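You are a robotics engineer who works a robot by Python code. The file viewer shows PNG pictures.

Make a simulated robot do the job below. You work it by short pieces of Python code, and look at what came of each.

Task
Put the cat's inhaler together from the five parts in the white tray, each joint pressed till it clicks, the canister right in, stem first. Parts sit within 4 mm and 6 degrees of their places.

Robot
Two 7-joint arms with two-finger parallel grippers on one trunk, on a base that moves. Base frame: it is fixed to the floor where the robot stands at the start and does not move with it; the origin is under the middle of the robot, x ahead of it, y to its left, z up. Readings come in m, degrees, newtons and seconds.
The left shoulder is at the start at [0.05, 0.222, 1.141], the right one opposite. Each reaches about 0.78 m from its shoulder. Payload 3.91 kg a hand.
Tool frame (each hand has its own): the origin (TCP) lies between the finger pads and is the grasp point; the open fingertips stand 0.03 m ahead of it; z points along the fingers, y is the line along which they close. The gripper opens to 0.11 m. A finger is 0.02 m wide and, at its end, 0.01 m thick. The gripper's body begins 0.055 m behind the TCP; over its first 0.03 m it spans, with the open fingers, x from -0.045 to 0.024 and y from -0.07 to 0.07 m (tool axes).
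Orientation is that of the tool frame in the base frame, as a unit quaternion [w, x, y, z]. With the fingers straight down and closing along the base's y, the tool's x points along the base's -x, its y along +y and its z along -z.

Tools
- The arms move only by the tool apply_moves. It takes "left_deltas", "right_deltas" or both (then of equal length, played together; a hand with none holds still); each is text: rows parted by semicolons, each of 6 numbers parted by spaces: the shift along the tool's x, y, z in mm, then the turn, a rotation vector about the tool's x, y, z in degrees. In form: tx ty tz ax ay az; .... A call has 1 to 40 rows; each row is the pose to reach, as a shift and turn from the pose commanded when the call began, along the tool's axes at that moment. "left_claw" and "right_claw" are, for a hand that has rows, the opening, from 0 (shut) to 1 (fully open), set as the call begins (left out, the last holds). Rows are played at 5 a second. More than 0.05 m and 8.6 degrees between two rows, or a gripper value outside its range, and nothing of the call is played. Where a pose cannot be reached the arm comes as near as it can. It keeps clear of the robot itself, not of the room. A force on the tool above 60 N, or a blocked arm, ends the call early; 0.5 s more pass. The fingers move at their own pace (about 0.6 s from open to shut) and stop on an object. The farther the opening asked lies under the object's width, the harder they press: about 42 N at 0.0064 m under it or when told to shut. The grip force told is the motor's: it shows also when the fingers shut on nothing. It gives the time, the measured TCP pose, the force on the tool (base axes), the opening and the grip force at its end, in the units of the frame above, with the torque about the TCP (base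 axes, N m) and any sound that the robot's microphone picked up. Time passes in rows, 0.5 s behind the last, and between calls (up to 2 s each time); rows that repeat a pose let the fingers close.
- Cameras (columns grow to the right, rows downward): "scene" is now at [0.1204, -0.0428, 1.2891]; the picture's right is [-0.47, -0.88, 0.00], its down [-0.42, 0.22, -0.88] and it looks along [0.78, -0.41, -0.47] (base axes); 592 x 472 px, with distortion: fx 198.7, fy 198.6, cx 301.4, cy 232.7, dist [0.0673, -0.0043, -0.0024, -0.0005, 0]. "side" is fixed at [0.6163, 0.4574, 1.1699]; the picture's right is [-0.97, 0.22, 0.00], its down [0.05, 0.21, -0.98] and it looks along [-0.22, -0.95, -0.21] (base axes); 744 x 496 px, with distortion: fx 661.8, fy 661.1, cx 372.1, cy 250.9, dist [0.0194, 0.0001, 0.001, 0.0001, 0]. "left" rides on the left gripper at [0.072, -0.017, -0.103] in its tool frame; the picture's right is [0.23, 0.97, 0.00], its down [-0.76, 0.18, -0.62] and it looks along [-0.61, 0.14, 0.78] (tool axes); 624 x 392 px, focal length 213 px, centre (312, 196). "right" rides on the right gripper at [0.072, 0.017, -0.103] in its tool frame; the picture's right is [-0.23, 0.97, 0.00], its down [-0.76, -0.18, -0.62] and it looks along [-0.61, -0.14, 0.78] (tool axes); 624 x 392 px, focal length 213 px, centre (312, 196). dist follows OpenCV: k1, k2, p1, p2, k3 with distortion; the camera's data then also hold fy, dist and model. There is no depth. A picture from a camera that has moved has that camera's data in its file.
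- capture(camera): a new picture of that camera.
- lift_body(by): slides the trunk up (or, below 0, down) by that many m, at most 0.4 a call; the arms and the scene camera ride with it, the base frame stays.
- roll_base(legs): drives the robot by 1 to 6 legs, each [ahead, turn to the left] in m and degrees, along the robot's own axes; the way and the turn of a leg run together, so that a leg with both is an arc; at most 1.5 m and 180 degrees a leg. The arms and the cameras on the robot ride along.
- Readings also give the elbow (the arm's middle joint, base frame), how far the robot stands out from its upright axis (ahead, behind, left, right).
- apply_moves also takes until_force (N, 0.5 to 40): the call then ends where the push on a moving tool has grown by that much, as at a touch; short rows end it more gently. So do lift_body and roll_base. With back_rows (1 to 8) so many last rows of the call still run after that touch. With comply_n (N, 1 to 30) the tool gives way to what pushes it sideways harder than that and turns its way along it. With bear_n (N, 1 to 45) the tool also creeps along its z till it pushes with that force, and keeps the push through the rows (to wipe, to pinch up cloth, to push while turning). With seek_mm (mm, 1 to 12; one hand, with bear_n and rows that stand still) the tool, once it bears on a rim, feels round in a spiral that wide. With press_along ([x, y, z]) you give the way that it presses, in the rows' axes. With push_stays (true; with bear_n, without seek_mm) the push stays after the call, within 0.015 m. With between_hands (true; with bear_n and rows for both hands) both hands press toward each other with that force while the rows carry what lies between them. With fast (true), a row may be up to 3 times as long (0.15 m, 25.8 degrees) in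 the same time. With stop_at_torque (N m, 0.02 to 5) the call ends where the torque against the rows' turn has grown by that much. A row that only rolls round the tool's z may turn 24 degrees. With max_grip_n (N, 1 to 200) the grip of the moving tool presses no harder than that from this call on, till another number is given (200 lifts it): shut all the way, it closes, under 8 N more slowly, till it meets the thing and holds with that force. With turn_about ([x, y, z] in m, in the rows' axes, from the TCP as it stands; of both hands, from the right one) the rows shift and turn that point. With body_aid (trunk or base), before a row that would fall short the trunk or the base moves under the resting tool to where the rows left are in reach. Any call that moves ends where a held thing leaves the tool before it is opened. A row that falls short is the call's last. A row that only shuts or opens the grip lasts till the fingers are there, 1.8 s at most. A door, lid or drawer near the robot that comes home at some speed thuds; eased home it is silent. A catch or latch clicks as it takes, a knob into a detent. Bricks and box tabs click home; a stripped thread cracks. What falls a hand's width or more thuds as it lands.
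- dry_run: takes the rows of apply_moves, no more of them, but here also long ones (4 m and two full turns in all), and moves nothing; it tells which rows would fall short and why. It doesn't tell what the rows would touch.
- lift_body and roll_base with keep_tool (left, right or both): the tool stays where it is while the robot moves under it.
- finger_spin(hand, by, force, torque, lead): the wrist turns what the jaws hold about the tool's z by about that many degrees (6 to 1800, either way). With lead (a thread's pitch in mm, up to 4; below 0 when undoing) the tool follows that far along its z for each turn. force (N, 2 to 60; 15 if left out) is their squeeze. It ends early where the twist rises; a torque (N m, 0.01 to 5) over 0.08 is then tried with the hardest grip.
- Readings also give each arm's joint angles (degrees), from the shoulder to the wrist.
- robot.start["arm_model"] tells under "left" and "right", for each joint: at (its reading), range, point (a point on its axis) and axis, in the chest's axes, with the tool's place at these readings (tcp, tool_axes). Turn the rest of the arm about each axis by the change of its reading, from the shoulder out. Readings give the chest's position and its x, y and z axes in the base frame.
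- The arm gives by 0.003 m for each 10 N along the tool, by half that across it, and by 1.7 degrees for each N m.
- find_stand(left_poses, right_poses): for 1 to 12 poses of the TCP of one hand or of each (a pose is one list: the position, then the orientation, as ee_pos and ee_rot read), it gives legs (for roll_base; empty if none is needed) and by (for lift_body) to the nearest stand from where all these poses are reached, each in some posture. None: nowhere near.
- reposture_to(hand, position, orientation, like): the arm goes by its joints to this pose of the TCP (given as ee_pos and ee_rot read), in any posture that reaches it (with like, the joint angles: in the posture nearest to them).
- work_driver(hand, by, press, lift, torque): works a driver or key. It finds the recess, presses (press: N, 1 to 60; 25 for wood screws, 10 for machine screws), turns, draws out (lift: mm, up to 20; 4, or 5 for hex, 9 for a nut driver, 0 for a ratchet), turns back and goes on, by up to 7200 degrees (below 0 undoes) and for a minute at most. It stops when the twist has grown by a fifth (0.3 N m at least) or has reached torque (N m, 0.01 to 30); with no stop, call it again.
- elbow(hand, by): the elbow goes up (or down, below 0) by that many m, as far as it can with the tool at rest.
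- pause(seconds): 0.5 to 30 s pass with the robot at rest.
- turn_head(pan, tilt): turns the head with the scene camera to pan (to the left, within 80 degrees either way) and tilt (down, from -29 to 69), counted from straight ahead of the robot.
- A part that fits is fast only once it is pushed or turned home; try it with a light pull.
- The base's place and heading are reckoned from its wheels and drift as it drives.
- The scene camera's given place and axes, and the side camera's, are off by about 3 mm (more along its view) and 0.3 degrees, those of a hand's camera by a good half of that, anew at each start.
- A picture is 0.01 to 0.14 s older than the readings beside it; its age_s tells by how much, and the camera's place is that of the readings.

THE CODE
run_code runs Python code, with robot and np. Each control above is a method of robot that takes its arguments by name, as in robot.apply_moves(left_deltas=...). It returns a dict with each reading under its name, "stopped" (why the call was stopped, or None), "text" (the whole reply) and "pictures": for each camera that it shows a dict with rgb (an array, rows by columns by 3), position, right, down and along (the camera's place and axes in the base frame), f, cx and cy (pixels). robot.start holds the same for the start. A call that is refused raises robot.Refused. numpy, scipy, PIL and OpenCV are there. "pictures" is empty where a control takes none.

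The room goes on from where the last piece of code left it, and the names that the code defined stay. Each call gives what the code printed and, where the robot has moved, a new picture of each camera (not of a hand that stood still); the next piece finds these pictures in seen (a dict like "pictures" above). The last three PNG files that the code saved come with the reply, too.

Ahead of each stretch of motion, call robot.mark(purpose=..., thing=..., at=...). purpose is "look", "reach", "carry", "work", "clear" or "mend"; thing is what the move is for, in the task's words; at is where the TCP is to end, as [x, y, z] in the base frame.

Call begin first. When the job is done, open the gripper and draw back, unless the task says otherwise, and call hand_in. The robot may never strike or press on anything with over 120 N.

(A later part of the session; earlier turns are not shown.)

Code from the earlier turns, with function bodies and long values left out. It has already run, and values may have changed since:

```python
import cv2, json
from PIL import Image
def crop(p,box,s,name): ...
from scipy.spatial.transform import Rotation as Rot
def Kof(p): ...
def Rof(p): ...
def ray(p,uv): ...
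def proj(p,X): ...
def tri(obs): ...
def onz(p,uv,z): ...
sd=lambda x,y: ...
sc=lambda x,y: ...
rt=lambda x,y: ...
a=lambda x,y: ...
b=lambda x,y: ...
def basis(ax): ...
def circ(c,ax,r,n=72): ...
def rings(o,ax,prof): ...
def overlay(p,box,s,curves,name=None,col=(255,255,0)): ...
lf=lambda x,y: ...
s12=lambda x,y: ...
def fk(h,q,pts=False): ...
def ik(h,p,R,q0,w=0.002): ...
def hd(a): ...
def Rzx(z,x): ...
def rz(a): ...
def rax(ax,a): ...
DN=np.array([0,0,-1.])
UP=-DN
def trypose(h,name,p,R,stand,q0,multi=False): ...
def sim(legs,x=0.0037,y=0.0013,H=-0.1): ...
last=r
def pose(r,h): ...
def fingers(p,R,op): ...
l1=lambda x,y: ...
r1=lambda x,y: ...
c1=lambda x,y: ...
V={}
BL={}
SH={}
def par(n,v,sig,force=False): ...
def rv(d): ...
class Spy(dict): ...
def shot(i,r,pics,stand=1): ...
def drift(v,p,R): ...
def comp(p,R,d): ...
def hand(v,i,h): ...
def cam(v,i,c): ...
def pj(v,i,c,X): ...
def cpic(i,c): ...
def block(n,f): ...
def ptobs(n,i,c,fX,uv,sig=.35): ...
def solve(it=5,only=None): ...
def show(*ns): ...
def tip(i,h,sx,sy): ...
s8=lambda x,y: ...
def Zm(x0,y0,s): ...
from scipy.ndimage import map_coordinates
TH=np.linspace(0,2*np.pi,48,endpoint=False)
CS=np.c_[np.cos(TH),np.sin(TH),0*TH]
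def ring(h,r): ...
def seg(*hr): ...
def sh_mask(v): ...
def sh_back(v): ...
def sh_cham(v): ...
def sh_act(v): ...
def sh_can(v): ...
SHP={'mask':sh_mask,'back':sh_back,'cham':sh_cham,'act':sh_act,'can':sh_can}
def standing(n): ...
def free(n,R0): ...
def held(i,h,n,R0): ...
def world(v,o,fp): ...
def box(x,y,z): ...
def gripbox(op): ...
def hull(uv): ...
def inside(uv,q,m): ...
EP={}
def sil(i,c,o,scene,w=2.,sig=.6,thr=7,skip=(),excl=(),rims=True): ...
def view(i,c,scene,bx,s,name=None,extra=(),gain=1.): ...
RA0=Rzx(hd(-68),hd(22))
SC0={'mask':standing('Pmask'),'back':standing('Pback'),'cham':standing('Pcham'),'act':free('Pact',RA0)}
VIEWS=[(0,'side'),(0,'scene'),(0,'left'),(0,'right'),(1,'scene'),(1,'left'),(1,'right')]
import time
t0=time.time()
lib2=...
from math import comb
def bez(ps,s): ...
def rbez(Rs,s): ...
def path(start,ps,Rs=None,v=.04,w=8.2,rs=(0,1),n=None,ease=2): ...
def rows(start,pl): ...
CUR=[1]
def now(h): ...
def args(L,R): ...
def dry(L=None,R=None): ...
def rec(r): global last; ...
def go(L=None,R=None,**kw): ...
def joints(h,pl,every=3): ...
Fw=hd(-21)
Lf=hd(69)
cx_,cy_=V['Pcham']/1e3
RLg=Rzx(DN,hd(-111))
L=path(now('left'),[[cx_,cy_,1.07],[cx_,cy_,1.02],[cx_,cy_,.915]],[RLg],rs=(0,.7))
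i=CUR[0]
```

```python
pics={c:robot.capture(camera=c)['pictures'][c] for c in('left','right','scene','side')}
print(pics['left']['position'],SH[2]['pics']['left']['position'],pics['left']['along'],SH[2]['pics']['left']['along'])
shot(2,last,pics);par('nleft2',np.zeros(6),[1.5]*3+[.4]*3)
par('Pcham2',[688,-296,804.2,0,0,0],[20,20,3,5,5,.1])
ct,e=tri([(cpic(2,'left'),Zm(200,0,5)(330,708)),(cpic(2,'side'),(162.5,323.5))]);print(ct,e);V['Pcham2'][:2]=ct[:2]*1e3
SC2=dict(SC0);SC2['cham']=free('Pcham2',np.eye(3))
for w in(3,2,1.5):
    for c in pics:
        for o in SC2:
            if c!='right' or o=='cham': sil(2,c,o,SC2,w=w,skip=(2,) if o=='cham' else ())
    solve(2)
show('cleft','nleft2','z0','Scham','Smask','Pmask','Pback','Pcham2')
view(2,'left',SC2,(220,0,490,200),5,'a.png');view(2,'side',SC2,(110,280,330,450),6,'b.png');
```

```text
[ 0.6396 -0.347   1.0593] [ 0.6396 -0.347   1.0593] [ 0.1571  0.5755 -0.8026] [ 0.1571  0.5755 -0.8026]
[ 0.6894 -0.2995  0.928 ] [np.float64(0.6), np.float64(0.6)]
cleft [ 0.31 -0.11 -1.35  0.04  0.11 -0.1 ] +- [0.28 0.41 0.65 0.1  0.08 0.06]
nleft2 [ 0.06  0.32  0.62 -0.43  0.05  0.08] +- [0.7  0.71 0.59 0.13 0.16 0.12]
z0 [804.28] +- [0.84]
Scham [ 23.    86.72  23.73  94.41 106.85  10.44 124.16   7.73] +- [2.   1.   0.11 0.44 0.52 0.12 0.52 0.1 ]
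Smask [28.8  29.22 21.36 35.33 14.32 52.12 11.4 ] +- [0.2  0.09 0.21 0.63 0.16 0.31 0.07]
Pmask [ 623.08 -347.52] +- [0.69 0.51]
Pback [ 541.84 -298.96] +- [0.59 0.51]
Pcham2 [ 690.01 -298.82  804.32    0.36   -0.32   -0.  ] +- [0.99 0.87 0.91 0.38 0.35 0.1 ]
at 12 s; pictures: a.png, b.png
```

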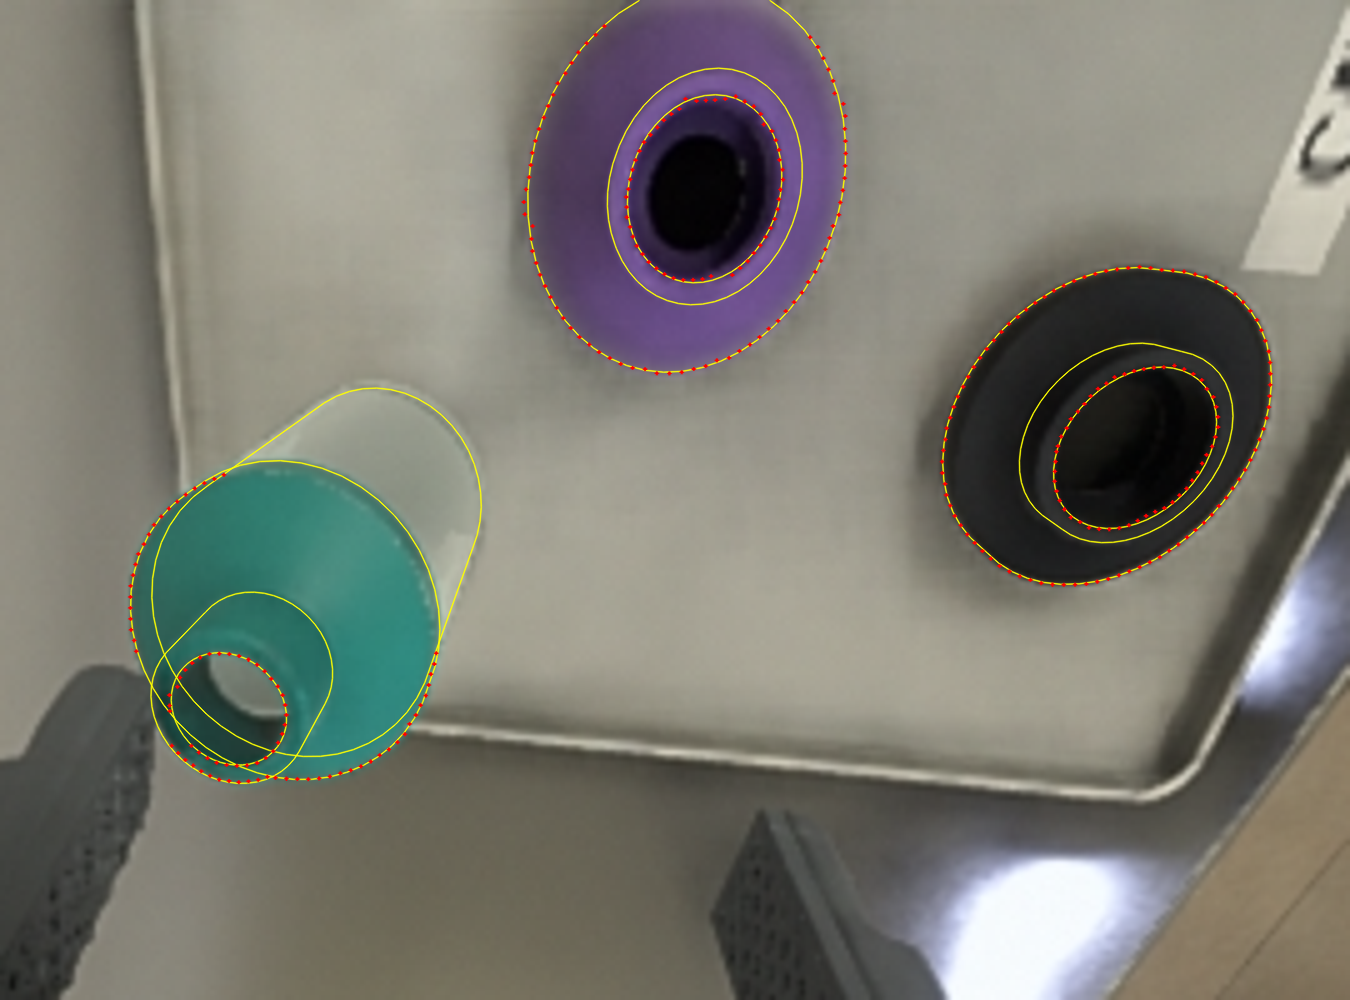

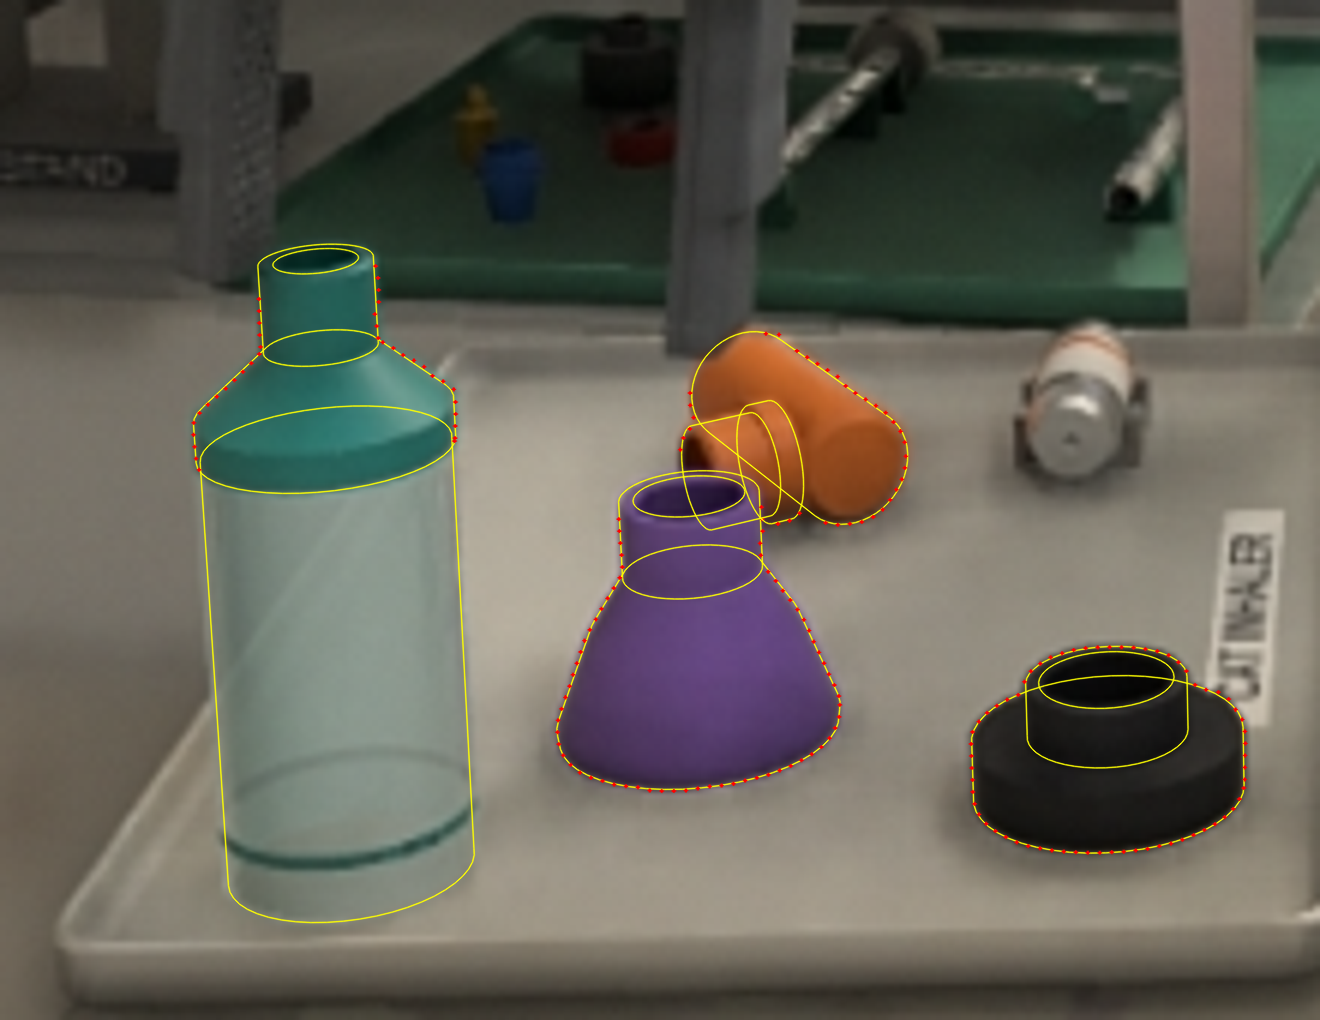

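```python
cx_,cy_=.6895,-.2993
p0,R0=now('left')
L=path(now('left'),[p0+[.006,-.002,.012],[cx_,cy_,.958],[cx_,cy_,.945]],[RLg],v=.01,w=2)
robot.mark(purpose='mend',thing='the chamber',at=[cx_,cy_,.883])
go(L,left_claw=.75,until_force=10)
i=CUR[0]
par('Pcham3',[689.5,-299.3],10);SC3=dict(SC0);SC3['cham']=standing('Pcham3')
def fit(i,SC,cams=('left','right','scene','side'),ws=(3,2,1.5),objs=None,only=None,**kw):
    for w in ws:
        for c in cams:
            for o in (objs or SC):
                cp,cR=cam(V,i,c)
                if min(((x-cp)@cR[:,2]).min() for x in world(V,o,SC[o])[0])<.02: continue
                sil(i,c,o,SC,w=w,skip=(2,) if o=='cham' else (),**kw)
        solve(2,only)
fit(i,SC3)
show('cleft','nleft%d'%i,'z0','Scham','Pmask','Pback','Pcham3')
view(i,'left',SC3,(220,0,490,200),5,'a.png');
```

```text
SHOT 3
time_s: 14.3
left_ee_pos: [0.6846, -0.2959, 0.9565]
left_ee_rot: [0.009, -0.57, 0.821, -0.02]
left_contact_force: [0.2, 0.1, 5.3]
left_moment: [-0.11, -0.24, 0.01]
left_opening: 0.083
left_finger_force: 0.1
left_joint angles: [91.4, 31.3, -91.1, 82.9, -90.4, 88.0, -37.8]
left_elbow: [0.5724, -0.0258, 1.1475]
right_ee_pos: [0.2784, -0.6933, 1.1043]
right_ee_rot: [0.0, 0.183, 0.983, 0.0]
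right_contact_force: [-0.1, 0.6, 0.1]
right_moment: [0.02, 0.04, 0.02]
right_opening: 0.1101
right_finger_force: 0.1
right_joint angles: [20.8, 102.4, 5.7, 122.9, -64.9, 105.3, -145.4]
right_elbow: [0.0054, -0.7382, 1.2117]
left joints allow a turn about the tool's z of: [130.0, -210.0]
trunk travel left (down, up): [-0.383, 0.099]
robot x, y, heading: [0.1515, -0.2445, -21.0]
stands out: [0.574, 0.293, 0.423, 0.581]
chest position: [0.1494, -0.2456, 1.1409]
chest axes: [[0.9328, -0.3605, 0.0004], [0.3605, 0.9328, 0.0002], [-0.0004, 0.0, 1.0]]
head pan, tilt: [3.0, 45.1]
stops so far: 1, the hardest at 63 N
stopped in row 6 (left hand): the force on the tool changed by as much as was asked; the commanded pose now lies on the row's line, as far along as the tool got
cleft [ 0.28 -0.38 -1.48 -0.05  0.11 -0.07] +- [0.24 0.37 0.58 0.08 0.06 0.06]
nleft3 [ 0.11  0.13 -0.04  0.   -0.02  0.02] +- [0.3  0.31 0.3  0.05 0.06 0.05]
z0 [803.93] +- [0.7]
Scham [ 23.    86.78  23.75  94.59 107.1   10.44 124.49   7.74] +- [2.   0.99 0.1  0.4  0.48 0.12 0.47 0.09]
Pmask [ 624.01 -347.29] +- [0.33 0.31]
Pback [ 542.52 -298.67] +- [0.31 0.32]
Pcham3 [ 690.16 -298.18] +- [0.42 0.54]
at 14 s; pictures: scene, left, side, a.png
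```

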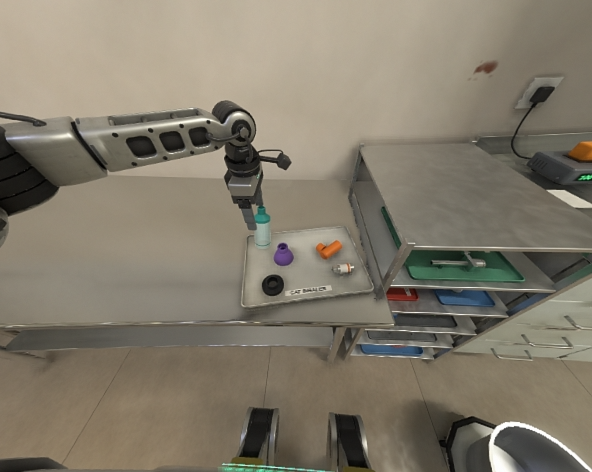

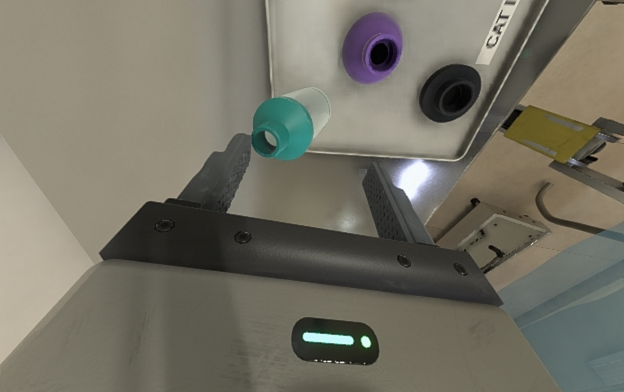

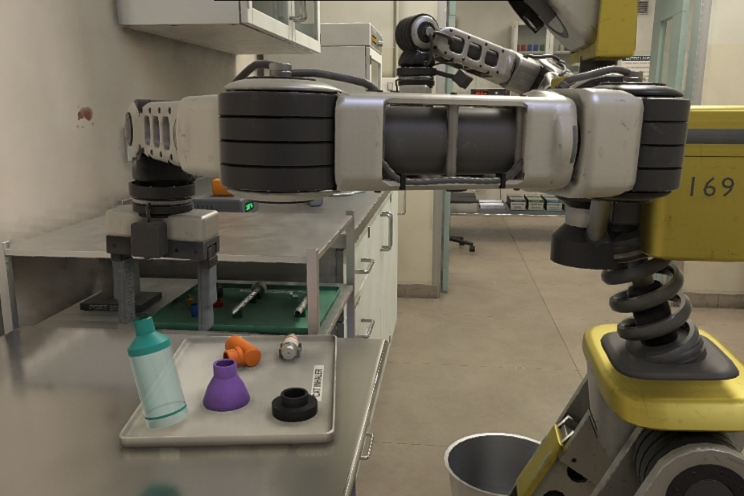

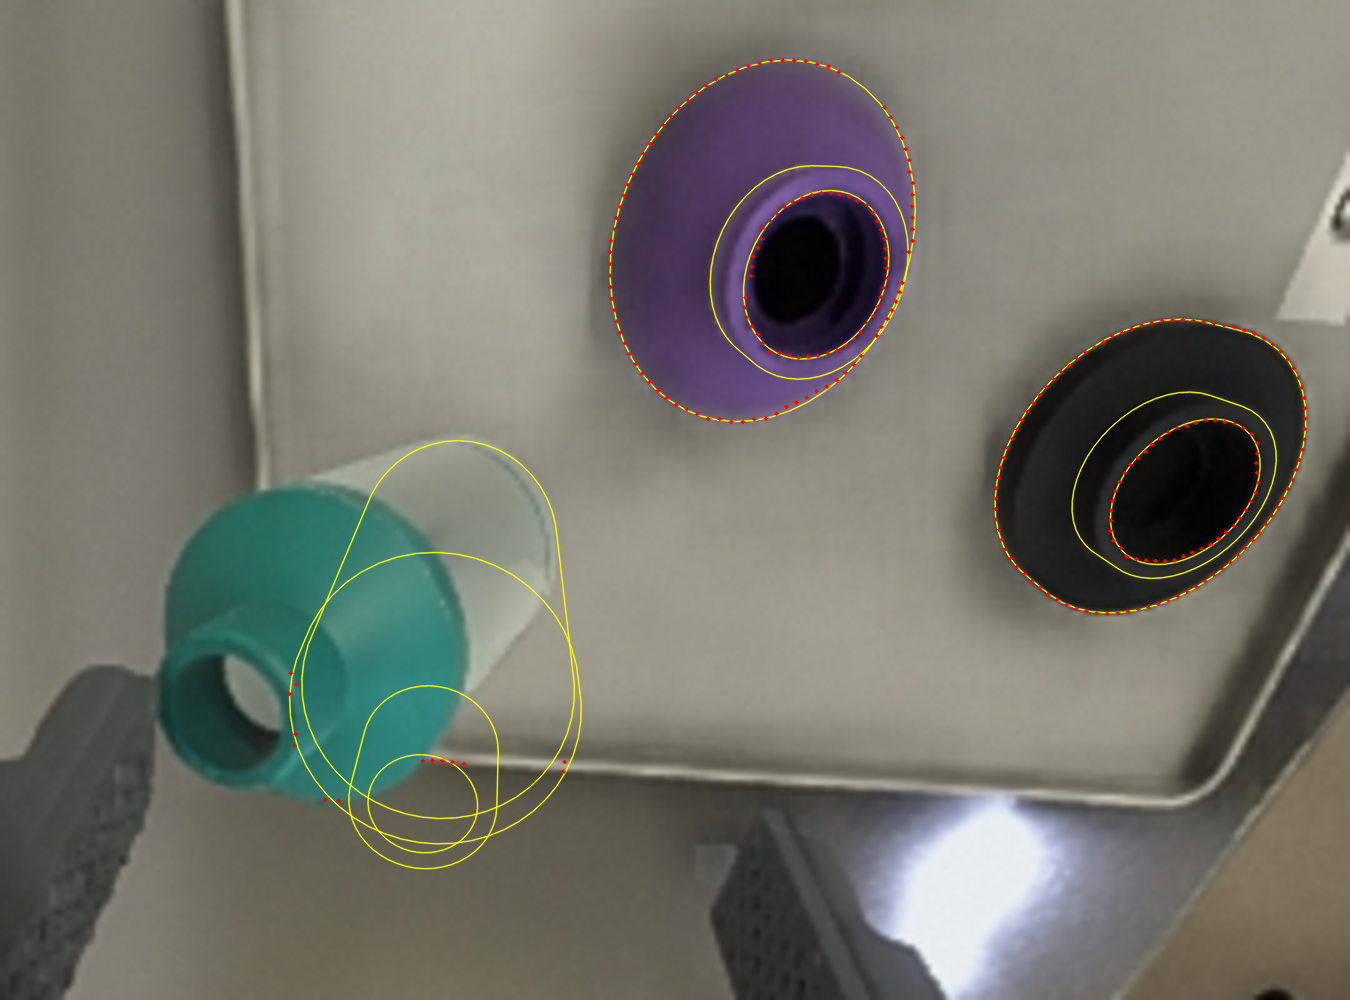

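```python
for n in list(BL):
    if n[0]=='sil' and n[1]==3 and n[3]=='cham': del BL[n]
del V['Pcham3']
par('nleft3',np.zeros(6),[1.5]*3+[.4]*3)
ct,e=tri([(cpic(3,'left'),Zm(220,0,5)(230,712)),(cpic(3,'side'),(142.5,319.5))]);print(ct,e)
d=ct-np.array([.690,-.299,.807]);d/=np.linalg.norm(d);w_=np.degrees(np.cross(UP,d))
par('Pcham3',[690,-299,807,w_[0],w_[1],0],[5,5,3,5,5,.1],True);SC3['cham']=free('Pcham3',np.eye(3))
fit(3,SC3,ws=(4,3,2,1.5))
show('cleft','nleft3','z0','Scham','Pmask','Pback','Pcham2','Pcham3')
for i,SC in((2,SC2),(3,SC3)):
    p,R=SC['cham'](V);top=p+R@[0,0,.1243];hp,hR=hand(V,i,'left');print('top',top,'in tool',hR.T@(top-hp),'corner',hp+hR@[.01,-.0415,.03])
view(3,'left',SC3,(220,50,390,200),7,'a.png');view(3,'side',SC3,(90,280,310,450),6,'b.png');
```

```text
[ 0.7134 -0.3151  0.9293] [np.float64(0.2), np.float64(0.2)]
cleft [ 0.27 -0.22 -1.38  0.01  0.12 -0.09] +- [0.27 0.4  0.62 0.09 0.07 0.06]
nleft3 [ 0.81  0.72 -0.24  0.03 -0.22  0.11] +- [0.63 0.65 0.56 0.12 0.15 0.11]
z0 [804.04] +- [0.75]
Scham [ 23.    87.04  23.79  94.52 106.97  10.46 124.07   7.8 ] +- [2.   0.71 0.09 0.38 0.46 0.09 0.46 0.07]
Pmask [ 623.47 -347.38] +- [0.59 0.45]
Pback [ 542.09 -298.75] +- [0.52 0.46]
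Pcham2 [ 690.07 -298.81  804.02    0.3    -0.09   -0.  ] +- [0.87 0.8  0.82 0.35 0.32 0.1 ]
Pcham3 [ 690.97 -299.09  809.17    7.67   10.27    0.  ] +- [0.89 0.72 0.82 0.3  0.35 0.1 ]
top [ 0.6899 -0.2995  0.9283] in tool [ 0.008  -0.0328  0.0282] corner [ 0.6975 -0.3044  0.9275]
top [ 0.7131 -0.3156  0.9304] in tool [ 0.0077 -0.033   0.0278] corner [ 0.7203 -0.3208  0.9286]
at 14 s; pictures: a.png, b.png
```

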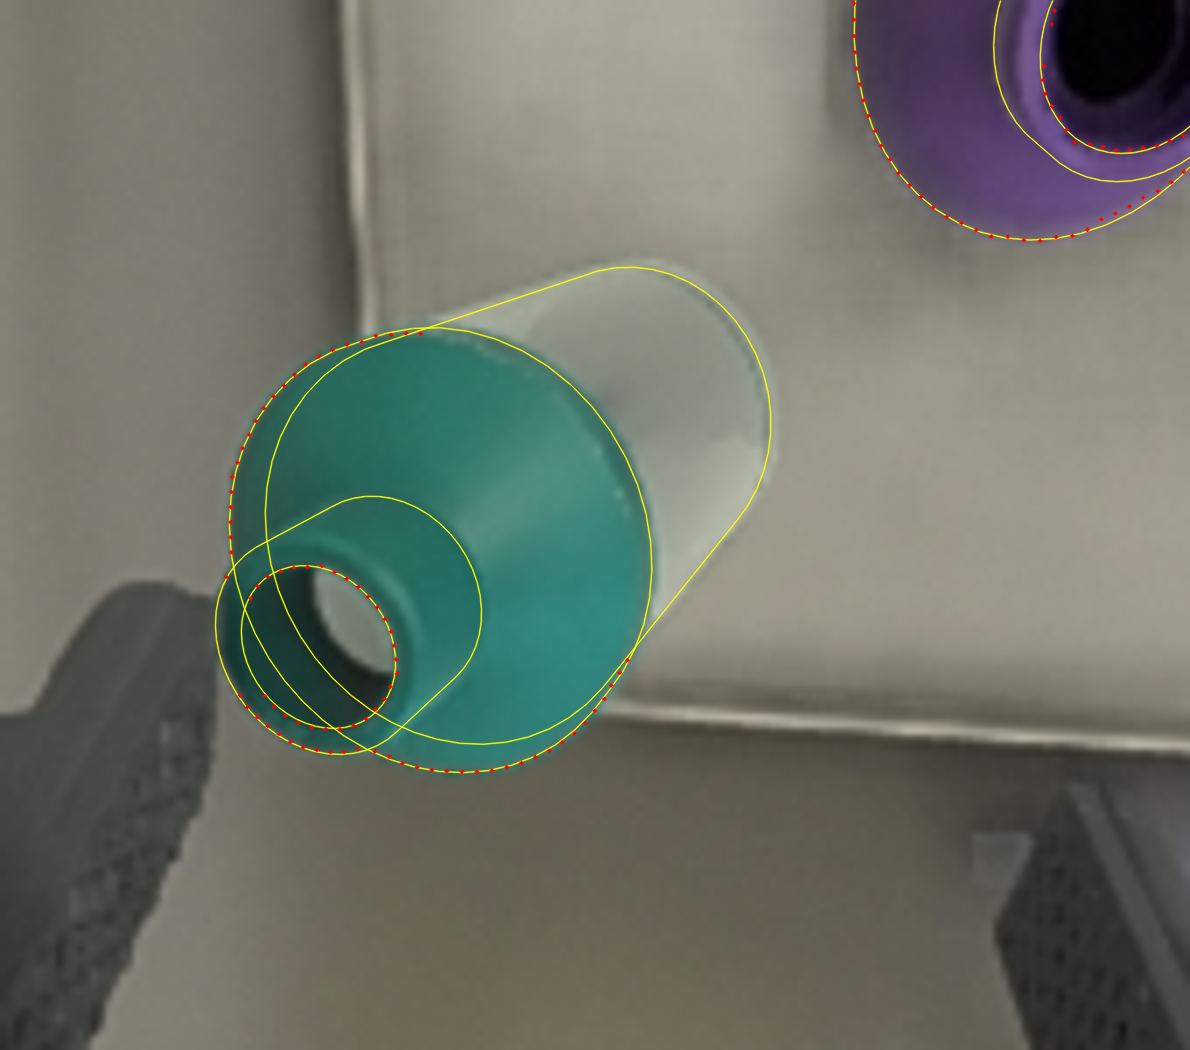

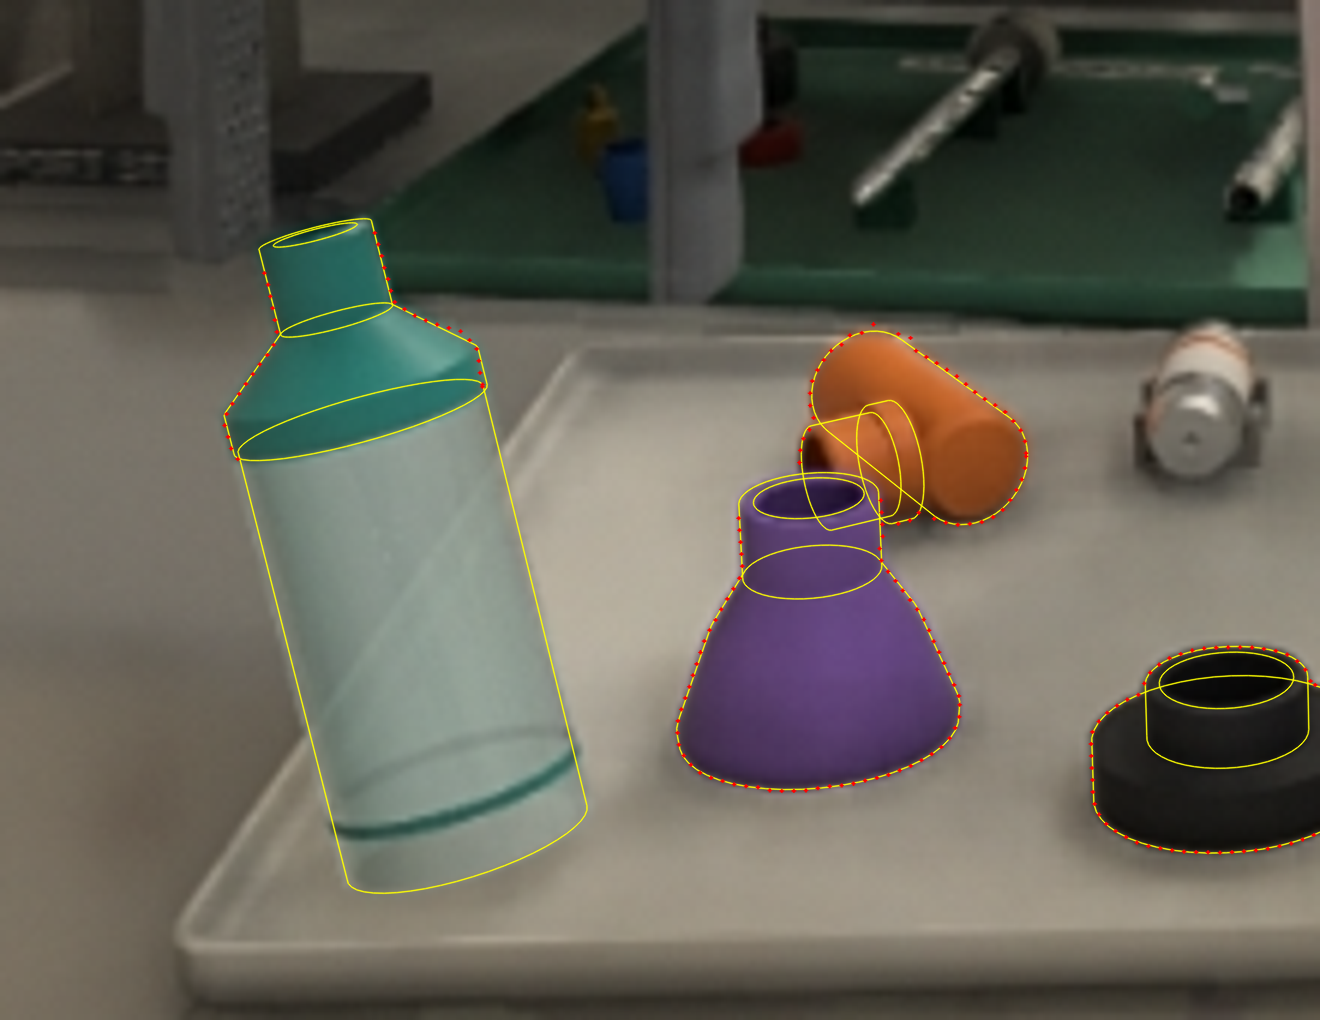

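```python
p0,R0=now('left');d=np.array([-.0228,.0164,-.0008])
L=path((p0,R0),[p0+d/2+[0,0,.0012],p0+d],v=.005,ease=1)
L+=path(L[-1],[p0+d+[0,0,.018]],v=.008,ease=1)
robot.mark(purpose='mend',thing='the chamber',at=list(L[-1][0]))
go(L)
i=CUR[0]
par('Pcham4',[690,-299.3],10);SC4=dict(SC0);SC4['cham']=standing('Pcham4')
view(i,'left',SC4,(220,0,490,200),5,'a.png');
```

```text
SHOT 4
time_s: 16.7
left_ee_pos: [0.6606, -0.2789, 0.9753]
left_ee_rot: [0.008, -0.569, 0.822, -0.015]
left_contact_force: [0.1, 0.9, 0.1]
left_moment: [-0.02, 0.02, 0.0]
left_opening: 0.0829
left_finger_force: 0.1
left_joint angles: [93.1, 35.8, -90.0, 91.2, -88.9, 90.5, -34.1]
left_elbow: [0.57, -0.001, 1.1495]
right_ee_pos: [0.2787, -0.6933, 1.1043]
right_ee_rot: [0.0, 0.183, 0.983, 0.0]
right_contact_force: [-0.2, -0.3, 0.2]
right_moment: [-0.01, -0.02, 0.02]
right_opening: 0.1101
right_finger_force: 0.0
right_joint angles: [20.8, 102.4, 5.7, 122.9, -64.9, 105.3, -145.4]
right_elbow: [0.0054, -0.7382, 1.2117]
left joints allow a turn about the tool's z of: [130.0, -200.0]
trunk travel left (down, up): [-0.383, 0.099]
robot x, y, heading: [0.1515, -0.2445, -21.0]
stands out: [0.545, 0.293, 0.442, 0.581]
chest position: [0.1498, -0.2455, 1.1409]
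chest axes: [[0.9328, -0.3605, 0.0], [0.3605, 0.9328, 0.0], [0.0, 0.0, 1.0]]
head pan, tilt: [3.0, 45.1]
stops so far: 1, the hardest at 63 N
at 17 s; pictures: scene, left, side, a.png
```

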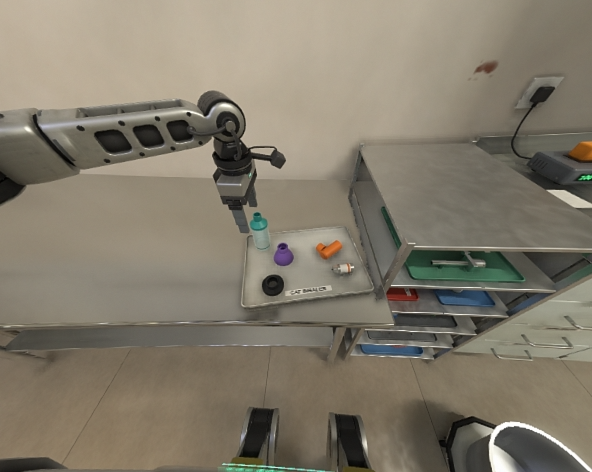

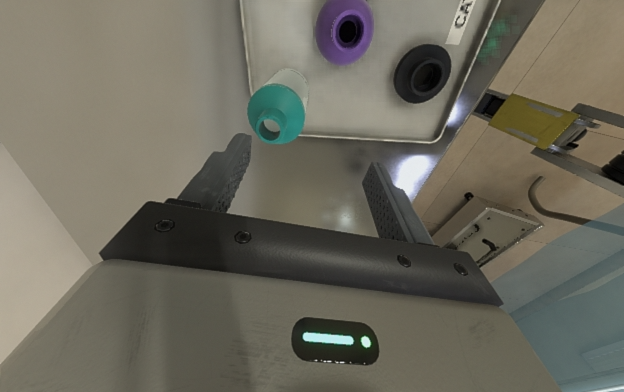

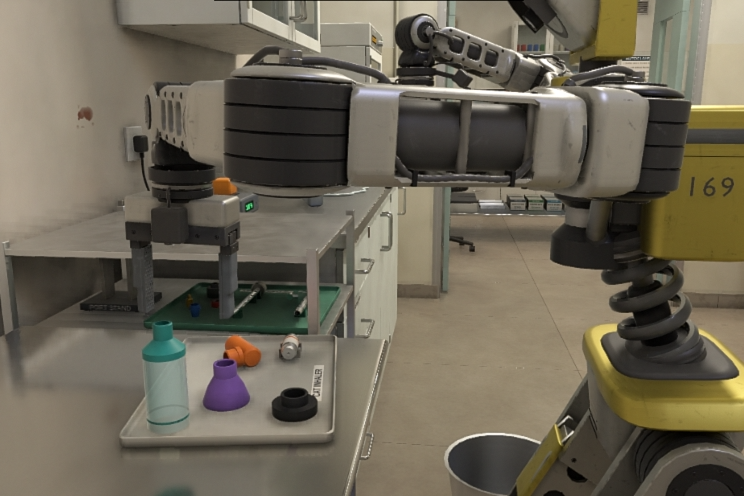

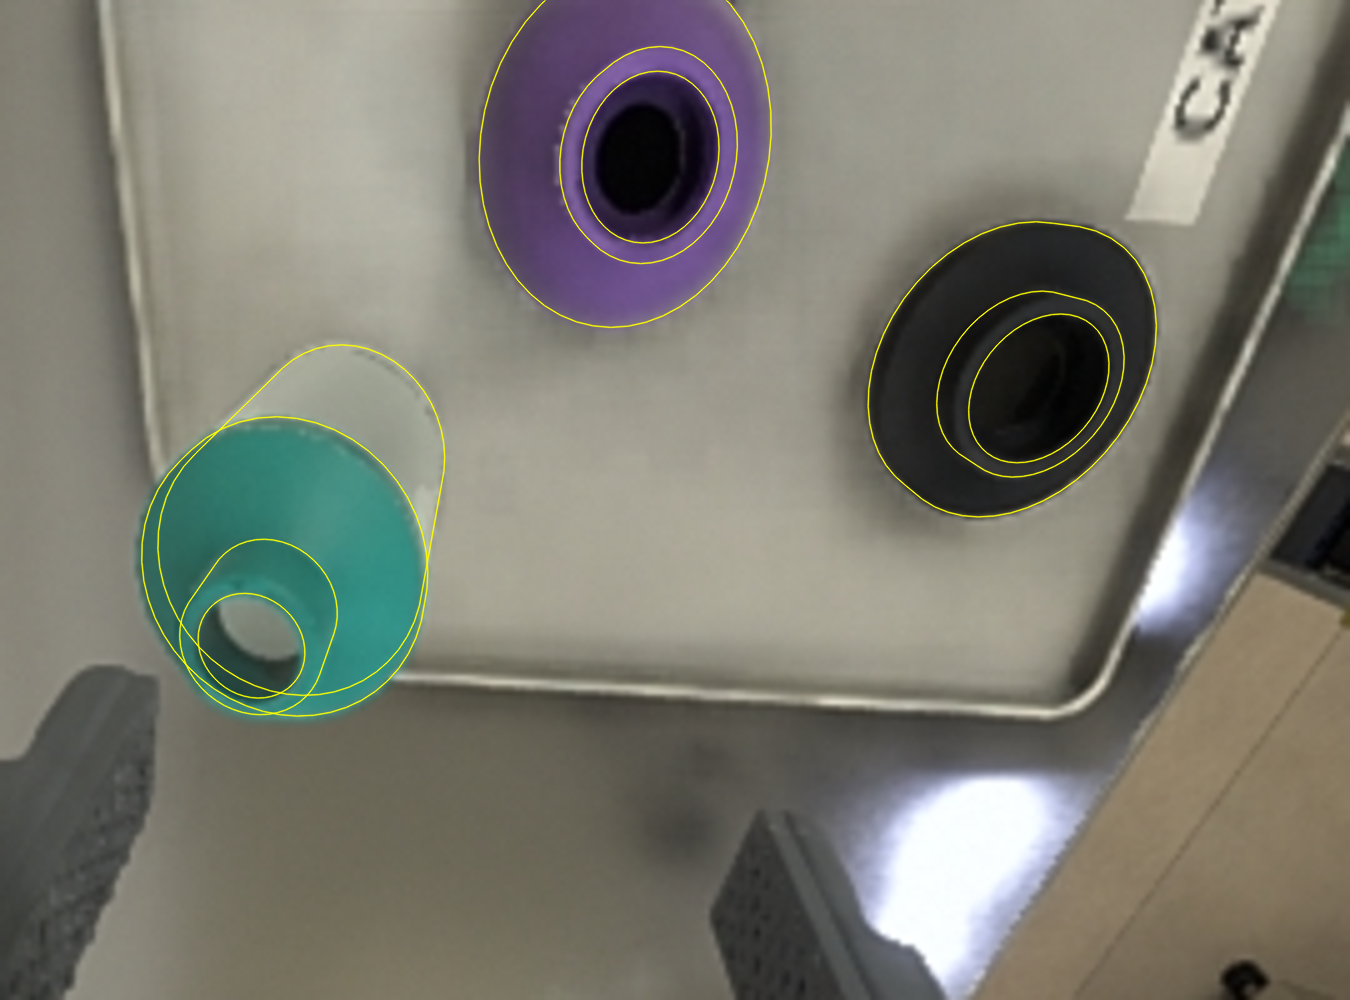

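```python
fit(4,SC4);show('cleft','nleft4','z0','Scham','Pmask','Pback','Pcham4')
cx_,cy_=V['Pcham4']/1e3
L=path(now('left'),[[cx_,cy_,.975],[cx_,cy_,.97],[cx_,cy_,.95],[cx_,cy_,.886]],[RLg],v=.02,w=2,rs=(0,.5),ease=1)
robot.mark(purpose='reach',thing='the chamber',at=[cx_,cy_,.886])
go(L,until_force=6)
i=CUR[0]
view(i,'left',SC4,(200,30,460,260),5,'a.png');
```

```text
cleft [ 0.21 -0.53 -1.13 -0.05  0.12 -0.08] +- [0.23 0.36 0.55 0.08 0.06 0.06]
nleft4 [ 0.08  0.02  0.28 -0.01 -0.01  0.02] +- [0.3  0.3  0.29 0.05 0.06 0.05]
z0 [804.22] +- [0.67]
Scham [ 23.    87.3   23.85  94.66 107.1   10.49 124.01   7.85] +- [2.   0.6  0.07 0.3  0.37 0.08 0.34 0.06]
Pmask [ 623.86 -347.2 ] +- [0.32 0.3 ]
Pback [ 542.41 -298.62] +- [0.3  0.31]
Pcham4 [ 690.43 -298.97] +- [0.37 0.36]
SHOT 5
time_s: 21.7
left_ee_pos: [0.6908, -0.2991, 0.8856]
left_ee_rot: [0.003, -0.566, 0.824, -0.002]
left_contact_force: [1.0, -0.1, 0.1]
left_moment: [-0.02, 0.04, 0.04]
left_opening: 0.0829
left_finger_force: 0.0
left_joint angles: [84.2, 28.3, -93.4, 76.5, -93.8, 82.7, -41.4]
left_elbow: [0.5743, -0.0412, 1.1141]
right_ee_pos: [0.2788, -0.6933, 1.1041]
right_ee_rot: [0.0, 0.183, 0.983, 0.0]
right_contact_force: [0.0, -0.6, 0.0]
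right_moment: [0.04, 0.03, -0.02]
right_opening: 0.1101
right_finger_force: 0.1
right_joint angles: [20.8, 102.4, 5.7, 122.9, -64.9, 105.3, -145.4]
right_elbow: [0.0054, -0.7382, 1.2117]
left joints allow a turn about the tool's z of: [130.0, -210.0]
trunk travel left (down, up): [-0.383, 0.099]
robot x, y, heading: [0.1515, -0.2445, -21.0]
stands out: [0.581, 0.293, 0.41, 0.581]
chest position: [0.1498, -0.2456, 1.1409]
chest axes: [[0.9328, -0.3605, 0.0], [0.3605, 0.9328, 0.0], [0.0, 0.0, 1.0]]
head pan, tilt: [3.0, 45.1]
stops so far: 1, the hardest at 63 N
at 22 s; pictures: scene, left, side, a.png
```

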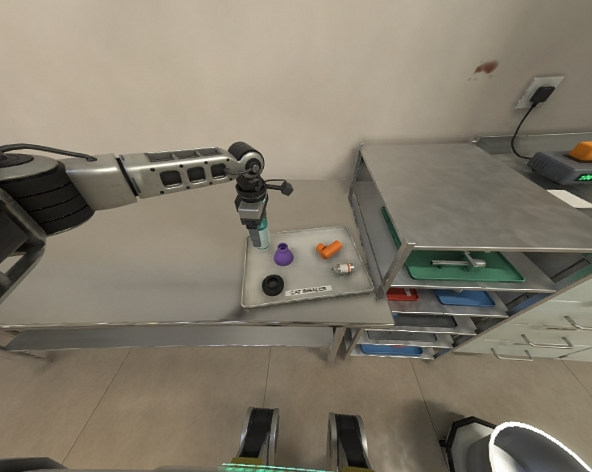

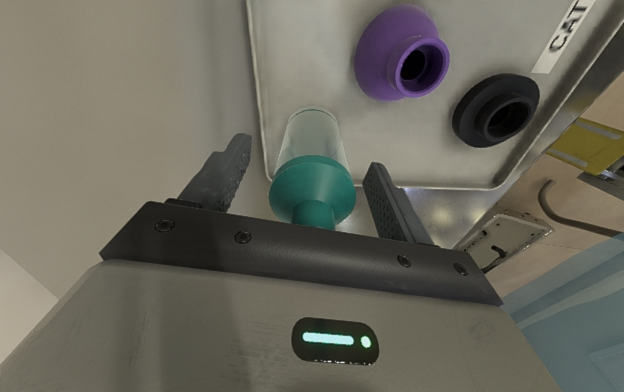

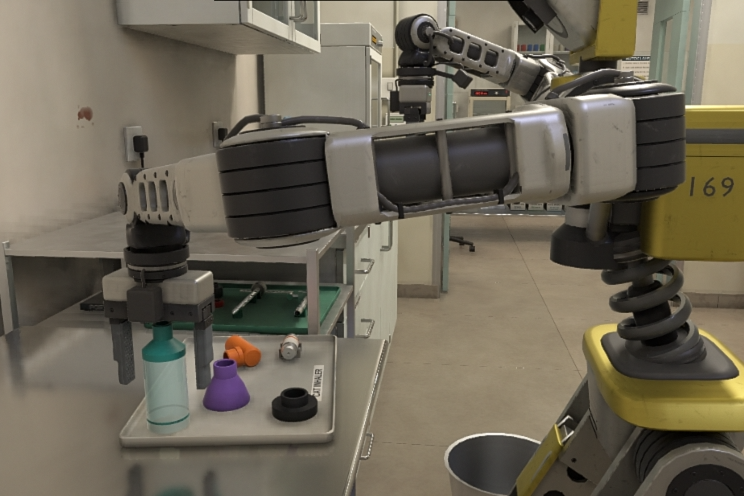

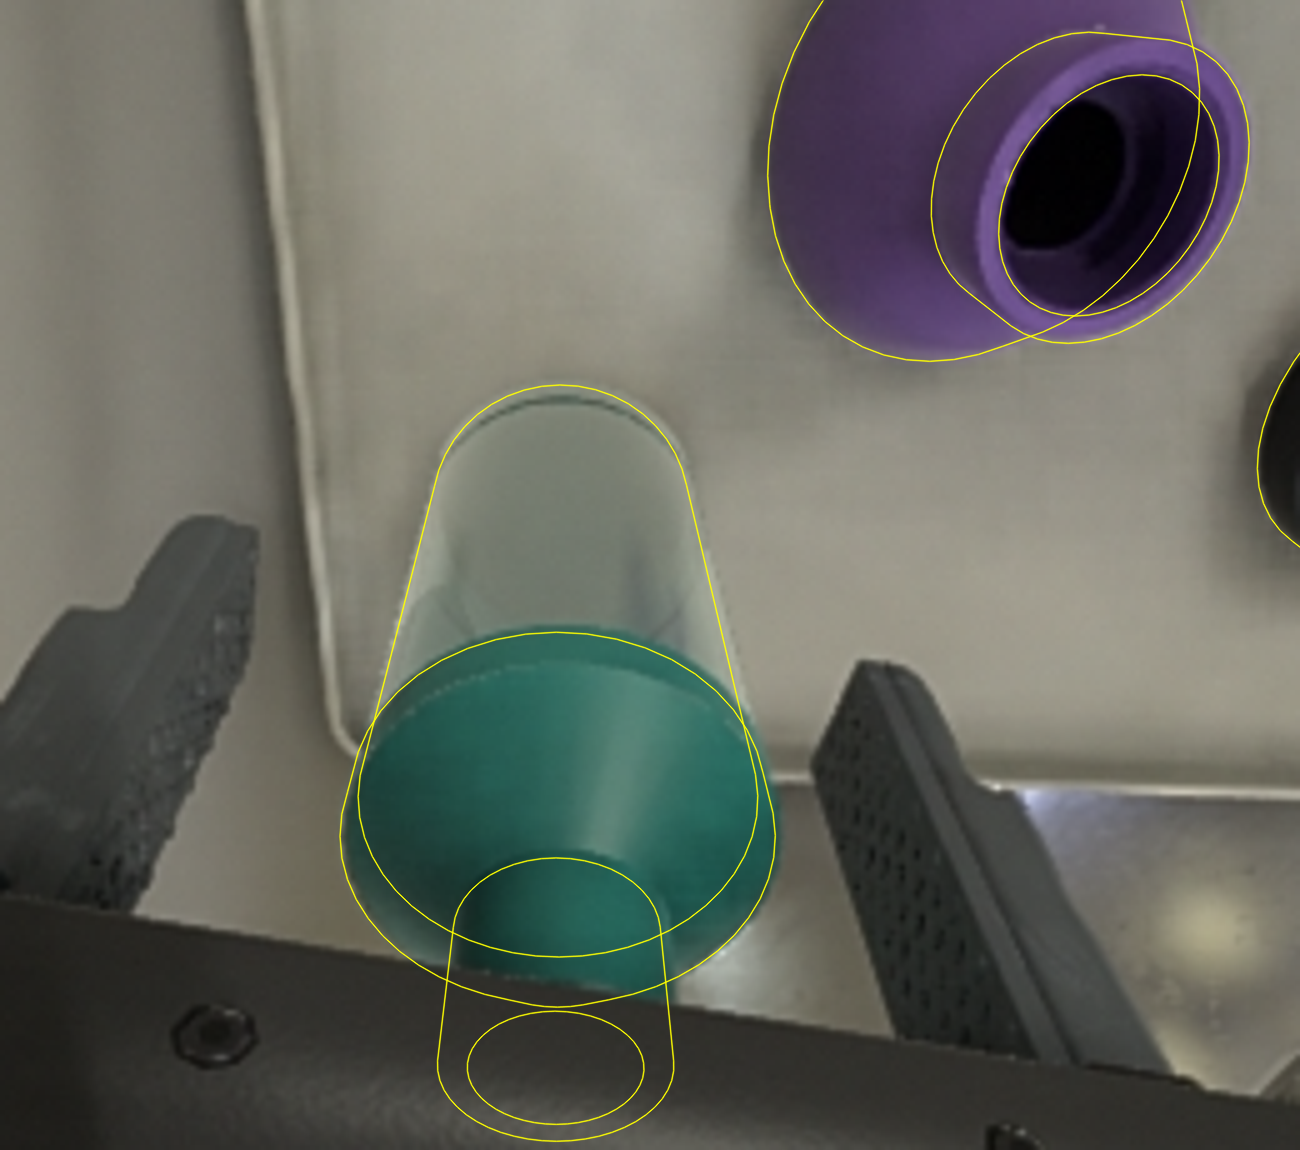

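```python
fit(5,SC4);show('cleft','nleft5','z0','Scham','Smask','Sback','Pmask','Pback','Pcham4')
Z6='0 0 0 0 0 0'
rec(robot.apply_moves(left_deltas=Z6,left_claw=0))
i=CUR[0];hp,hR=now('left');p,R=SC4['cham'](V);print(hR.T@(p-hp),hR.T@UP)
C0=np.array([.1498,-.2456,0])
def RB(a,l,z): return C0+Fw*a+Lf*l+[0,0,z]
RLj=Rzx(-Lf,Fw);RRj=Rzx(Lf,UP)
RLh=rbez([RLg,RLj],np.array([.6])).as_matrix()[0]
L=path(now('left'),[hp+[0,0,.09],RB(.50,.2,1.02),RB(.47,.25,1.03)],[RLh],rs=(.15,1))
bx_,by_=V['Pback']/1e3;RRg=Rzx(DN,hd(125))
R=path(now('right'),[[.40,-.52,1.08],[bx_,by_,1.0],[bx_,by_,.885]],[RRg],v=.045)
dry(L,R);joints('left',L);joints('right',R)
```

```text
cleft [ 0.33 -0.43 -1.19 -0.03  0.09 -0.08] +- [0.21 0.34 0.52 0.06 0.06 0.05]
nleft5 [-0.11 -0.21 -0.17  0.02 -0.01  0.05] +- [0.24 0.24 0.25 0.05 0.05 0.05]
z0 [804.18] +- [0.61]
Scham [ 23.    87.27  23.86  94.83 107.11  10.5  124.23   7.84] +- [2.   0.51 0.06 0.23 0.33 0.08 0.3  0.05]
Smask [28.89 29.29 21.44 35.29 14.23 51.28 11.21] +- [0.09 0.05 0.12 0.4  0.06 0.16 0.03]
Sback [27.56 12.66 16.53 24.13 13.54] +- [0.04 0.14 0.13 0.11 0.05]
Pmask [ 623.76 -347.35] +- [0.25 0.26]
Pback [ 542.23 -298.77] +- [0.24 0.27]
Pcham4 [ 690.21 -299.03] +- [0.28 0.31]
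SHOT 6
time_s: 22.8
left_ee_pos: [0.6918, -0.2996, 0.8853]
left_ee_rot: [0.003, -0.566, 0.824, -0.002]
left_contact_force: [-0.2, 0.0, -0.1]
left_mean force: [-0.22, -0.02, 0.23]
left_moment: [-0.04, 0.04, 0.02]
left_opening: 0.0468
left_finger_force: 41.7
left_joint angles: [84.2, 28.5, -93.4, 76.6, -93.8, 82.8, -41.5]
left_elbow: [0.5722, -0.0391, 1.1135]
right_ee_pos: [0.2788, -0.6933, 1.1041]
right_ee_rot: [0.0, 0.183, 0.983, 0.0]
right_contact_force: [0.4, -0.1, -0.6]
right_mean force: [0.28, -0.36, -0.1]
right_moment: [-0.03, 0.02, -0.03]
right_opening: 0.1101
right_finger_force: 0.0
right_joint angles: [20.8, 102.4, 5.7, 122.9, -64.9, 105.3, -145.4]
right_elbow: [0.0054, -0.7382, 1.2117]
left joints allow a turn about the tool's z of: [130.0, -210.0]
trunk travel left (down, up): [-0.383, 0.099]
robot x, y, heading: [0.1515, -0.2445, -21.0]
stands out: [0.58, 0.293, 0.411, 0.581]
chest position: [0.1498, -0.2456, 1.1409]
chest axes: [[0.9328, -0.3605, 0.0], [0.3605, 0.9328, 0.0], [0.0, 0.0, 1.0]]
head pan, tilt: [3.0, 45.1]
stops so far: 1, the hardest at 63 N
[0.0003 0.002  0.0808] [-0.0008 -0.0043 -1.    ]
12 15 right hand would fall short: row 9, 10, 11, 12, 13, 14, 15 (row 9: joint 1, 2 at its end (1 is at the shoulder); short by 0.04 m and 2.0 degrees; another posture of the arm reaches the last pose; with body_aid the robot looks for a place from which the rows are in reach)
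0 [ 0.692 -0.299  0.898] [ 85  29 -93  77 -93  84 -41] 0.0 0.0 [ 0.57 -0.04  1.12]
3 [ 0.69  -0.281  0.962] [ 89  33 -86  73 -79  92 -40] 0.0 0.0 [ 0.57 -0.02  1.14]
6 [ 0.687 -0.244  1.003] [ 87  39 -80  67 -62  98 -34] 0.0 0.0 [0.57 0.02 1.13]
9 [ 0.681 -0.197  1.026] [ 83  49 -76  66 -46 100 -26] 0.0 0.0 [0.55 0.06 1.12]
11 [ 0.678 -0.181  1.03 ] [ 81  52 -75  67 -41 100 -23] 0.0 0.0 [0.54 0.08 1.11]
0 [ 0.287 -0.682  1.102] [  15  106    9  124  -63  101 -144] 0.0 0.0 [ 0.01 -0.74  1.23]
3 [ 0.35  -0.59   1.084] [ -11  130   28  128  -51   76 -127] 0.0 0.0 [ 0.09 -0.7   1.33]
6 [ 0.419 -0.488  1.053] [ -37  147   52  122  -53   68 -101] 0.0 0.0 [ 0.22 -0.67  1.34]
9 [ 0.484 -0.389  1.006] [-66 147  76 119 -73  69 -77] 41.8 10.7 [ 0.29 -0.69  1.24]
12 [ 0.536 -0.308  0.925] [-66 147  64 122 -81  46 -66] 119.3 23.6 [ 0.29 -0.69  1.24]
14 [ 0.542 -0.299  0.885] [-66 147  59 123 -85  40 -62] 141.7 25.0 [ 0.29 -0.7   1.24]
at 23 s; pictures: scene, left, side
```

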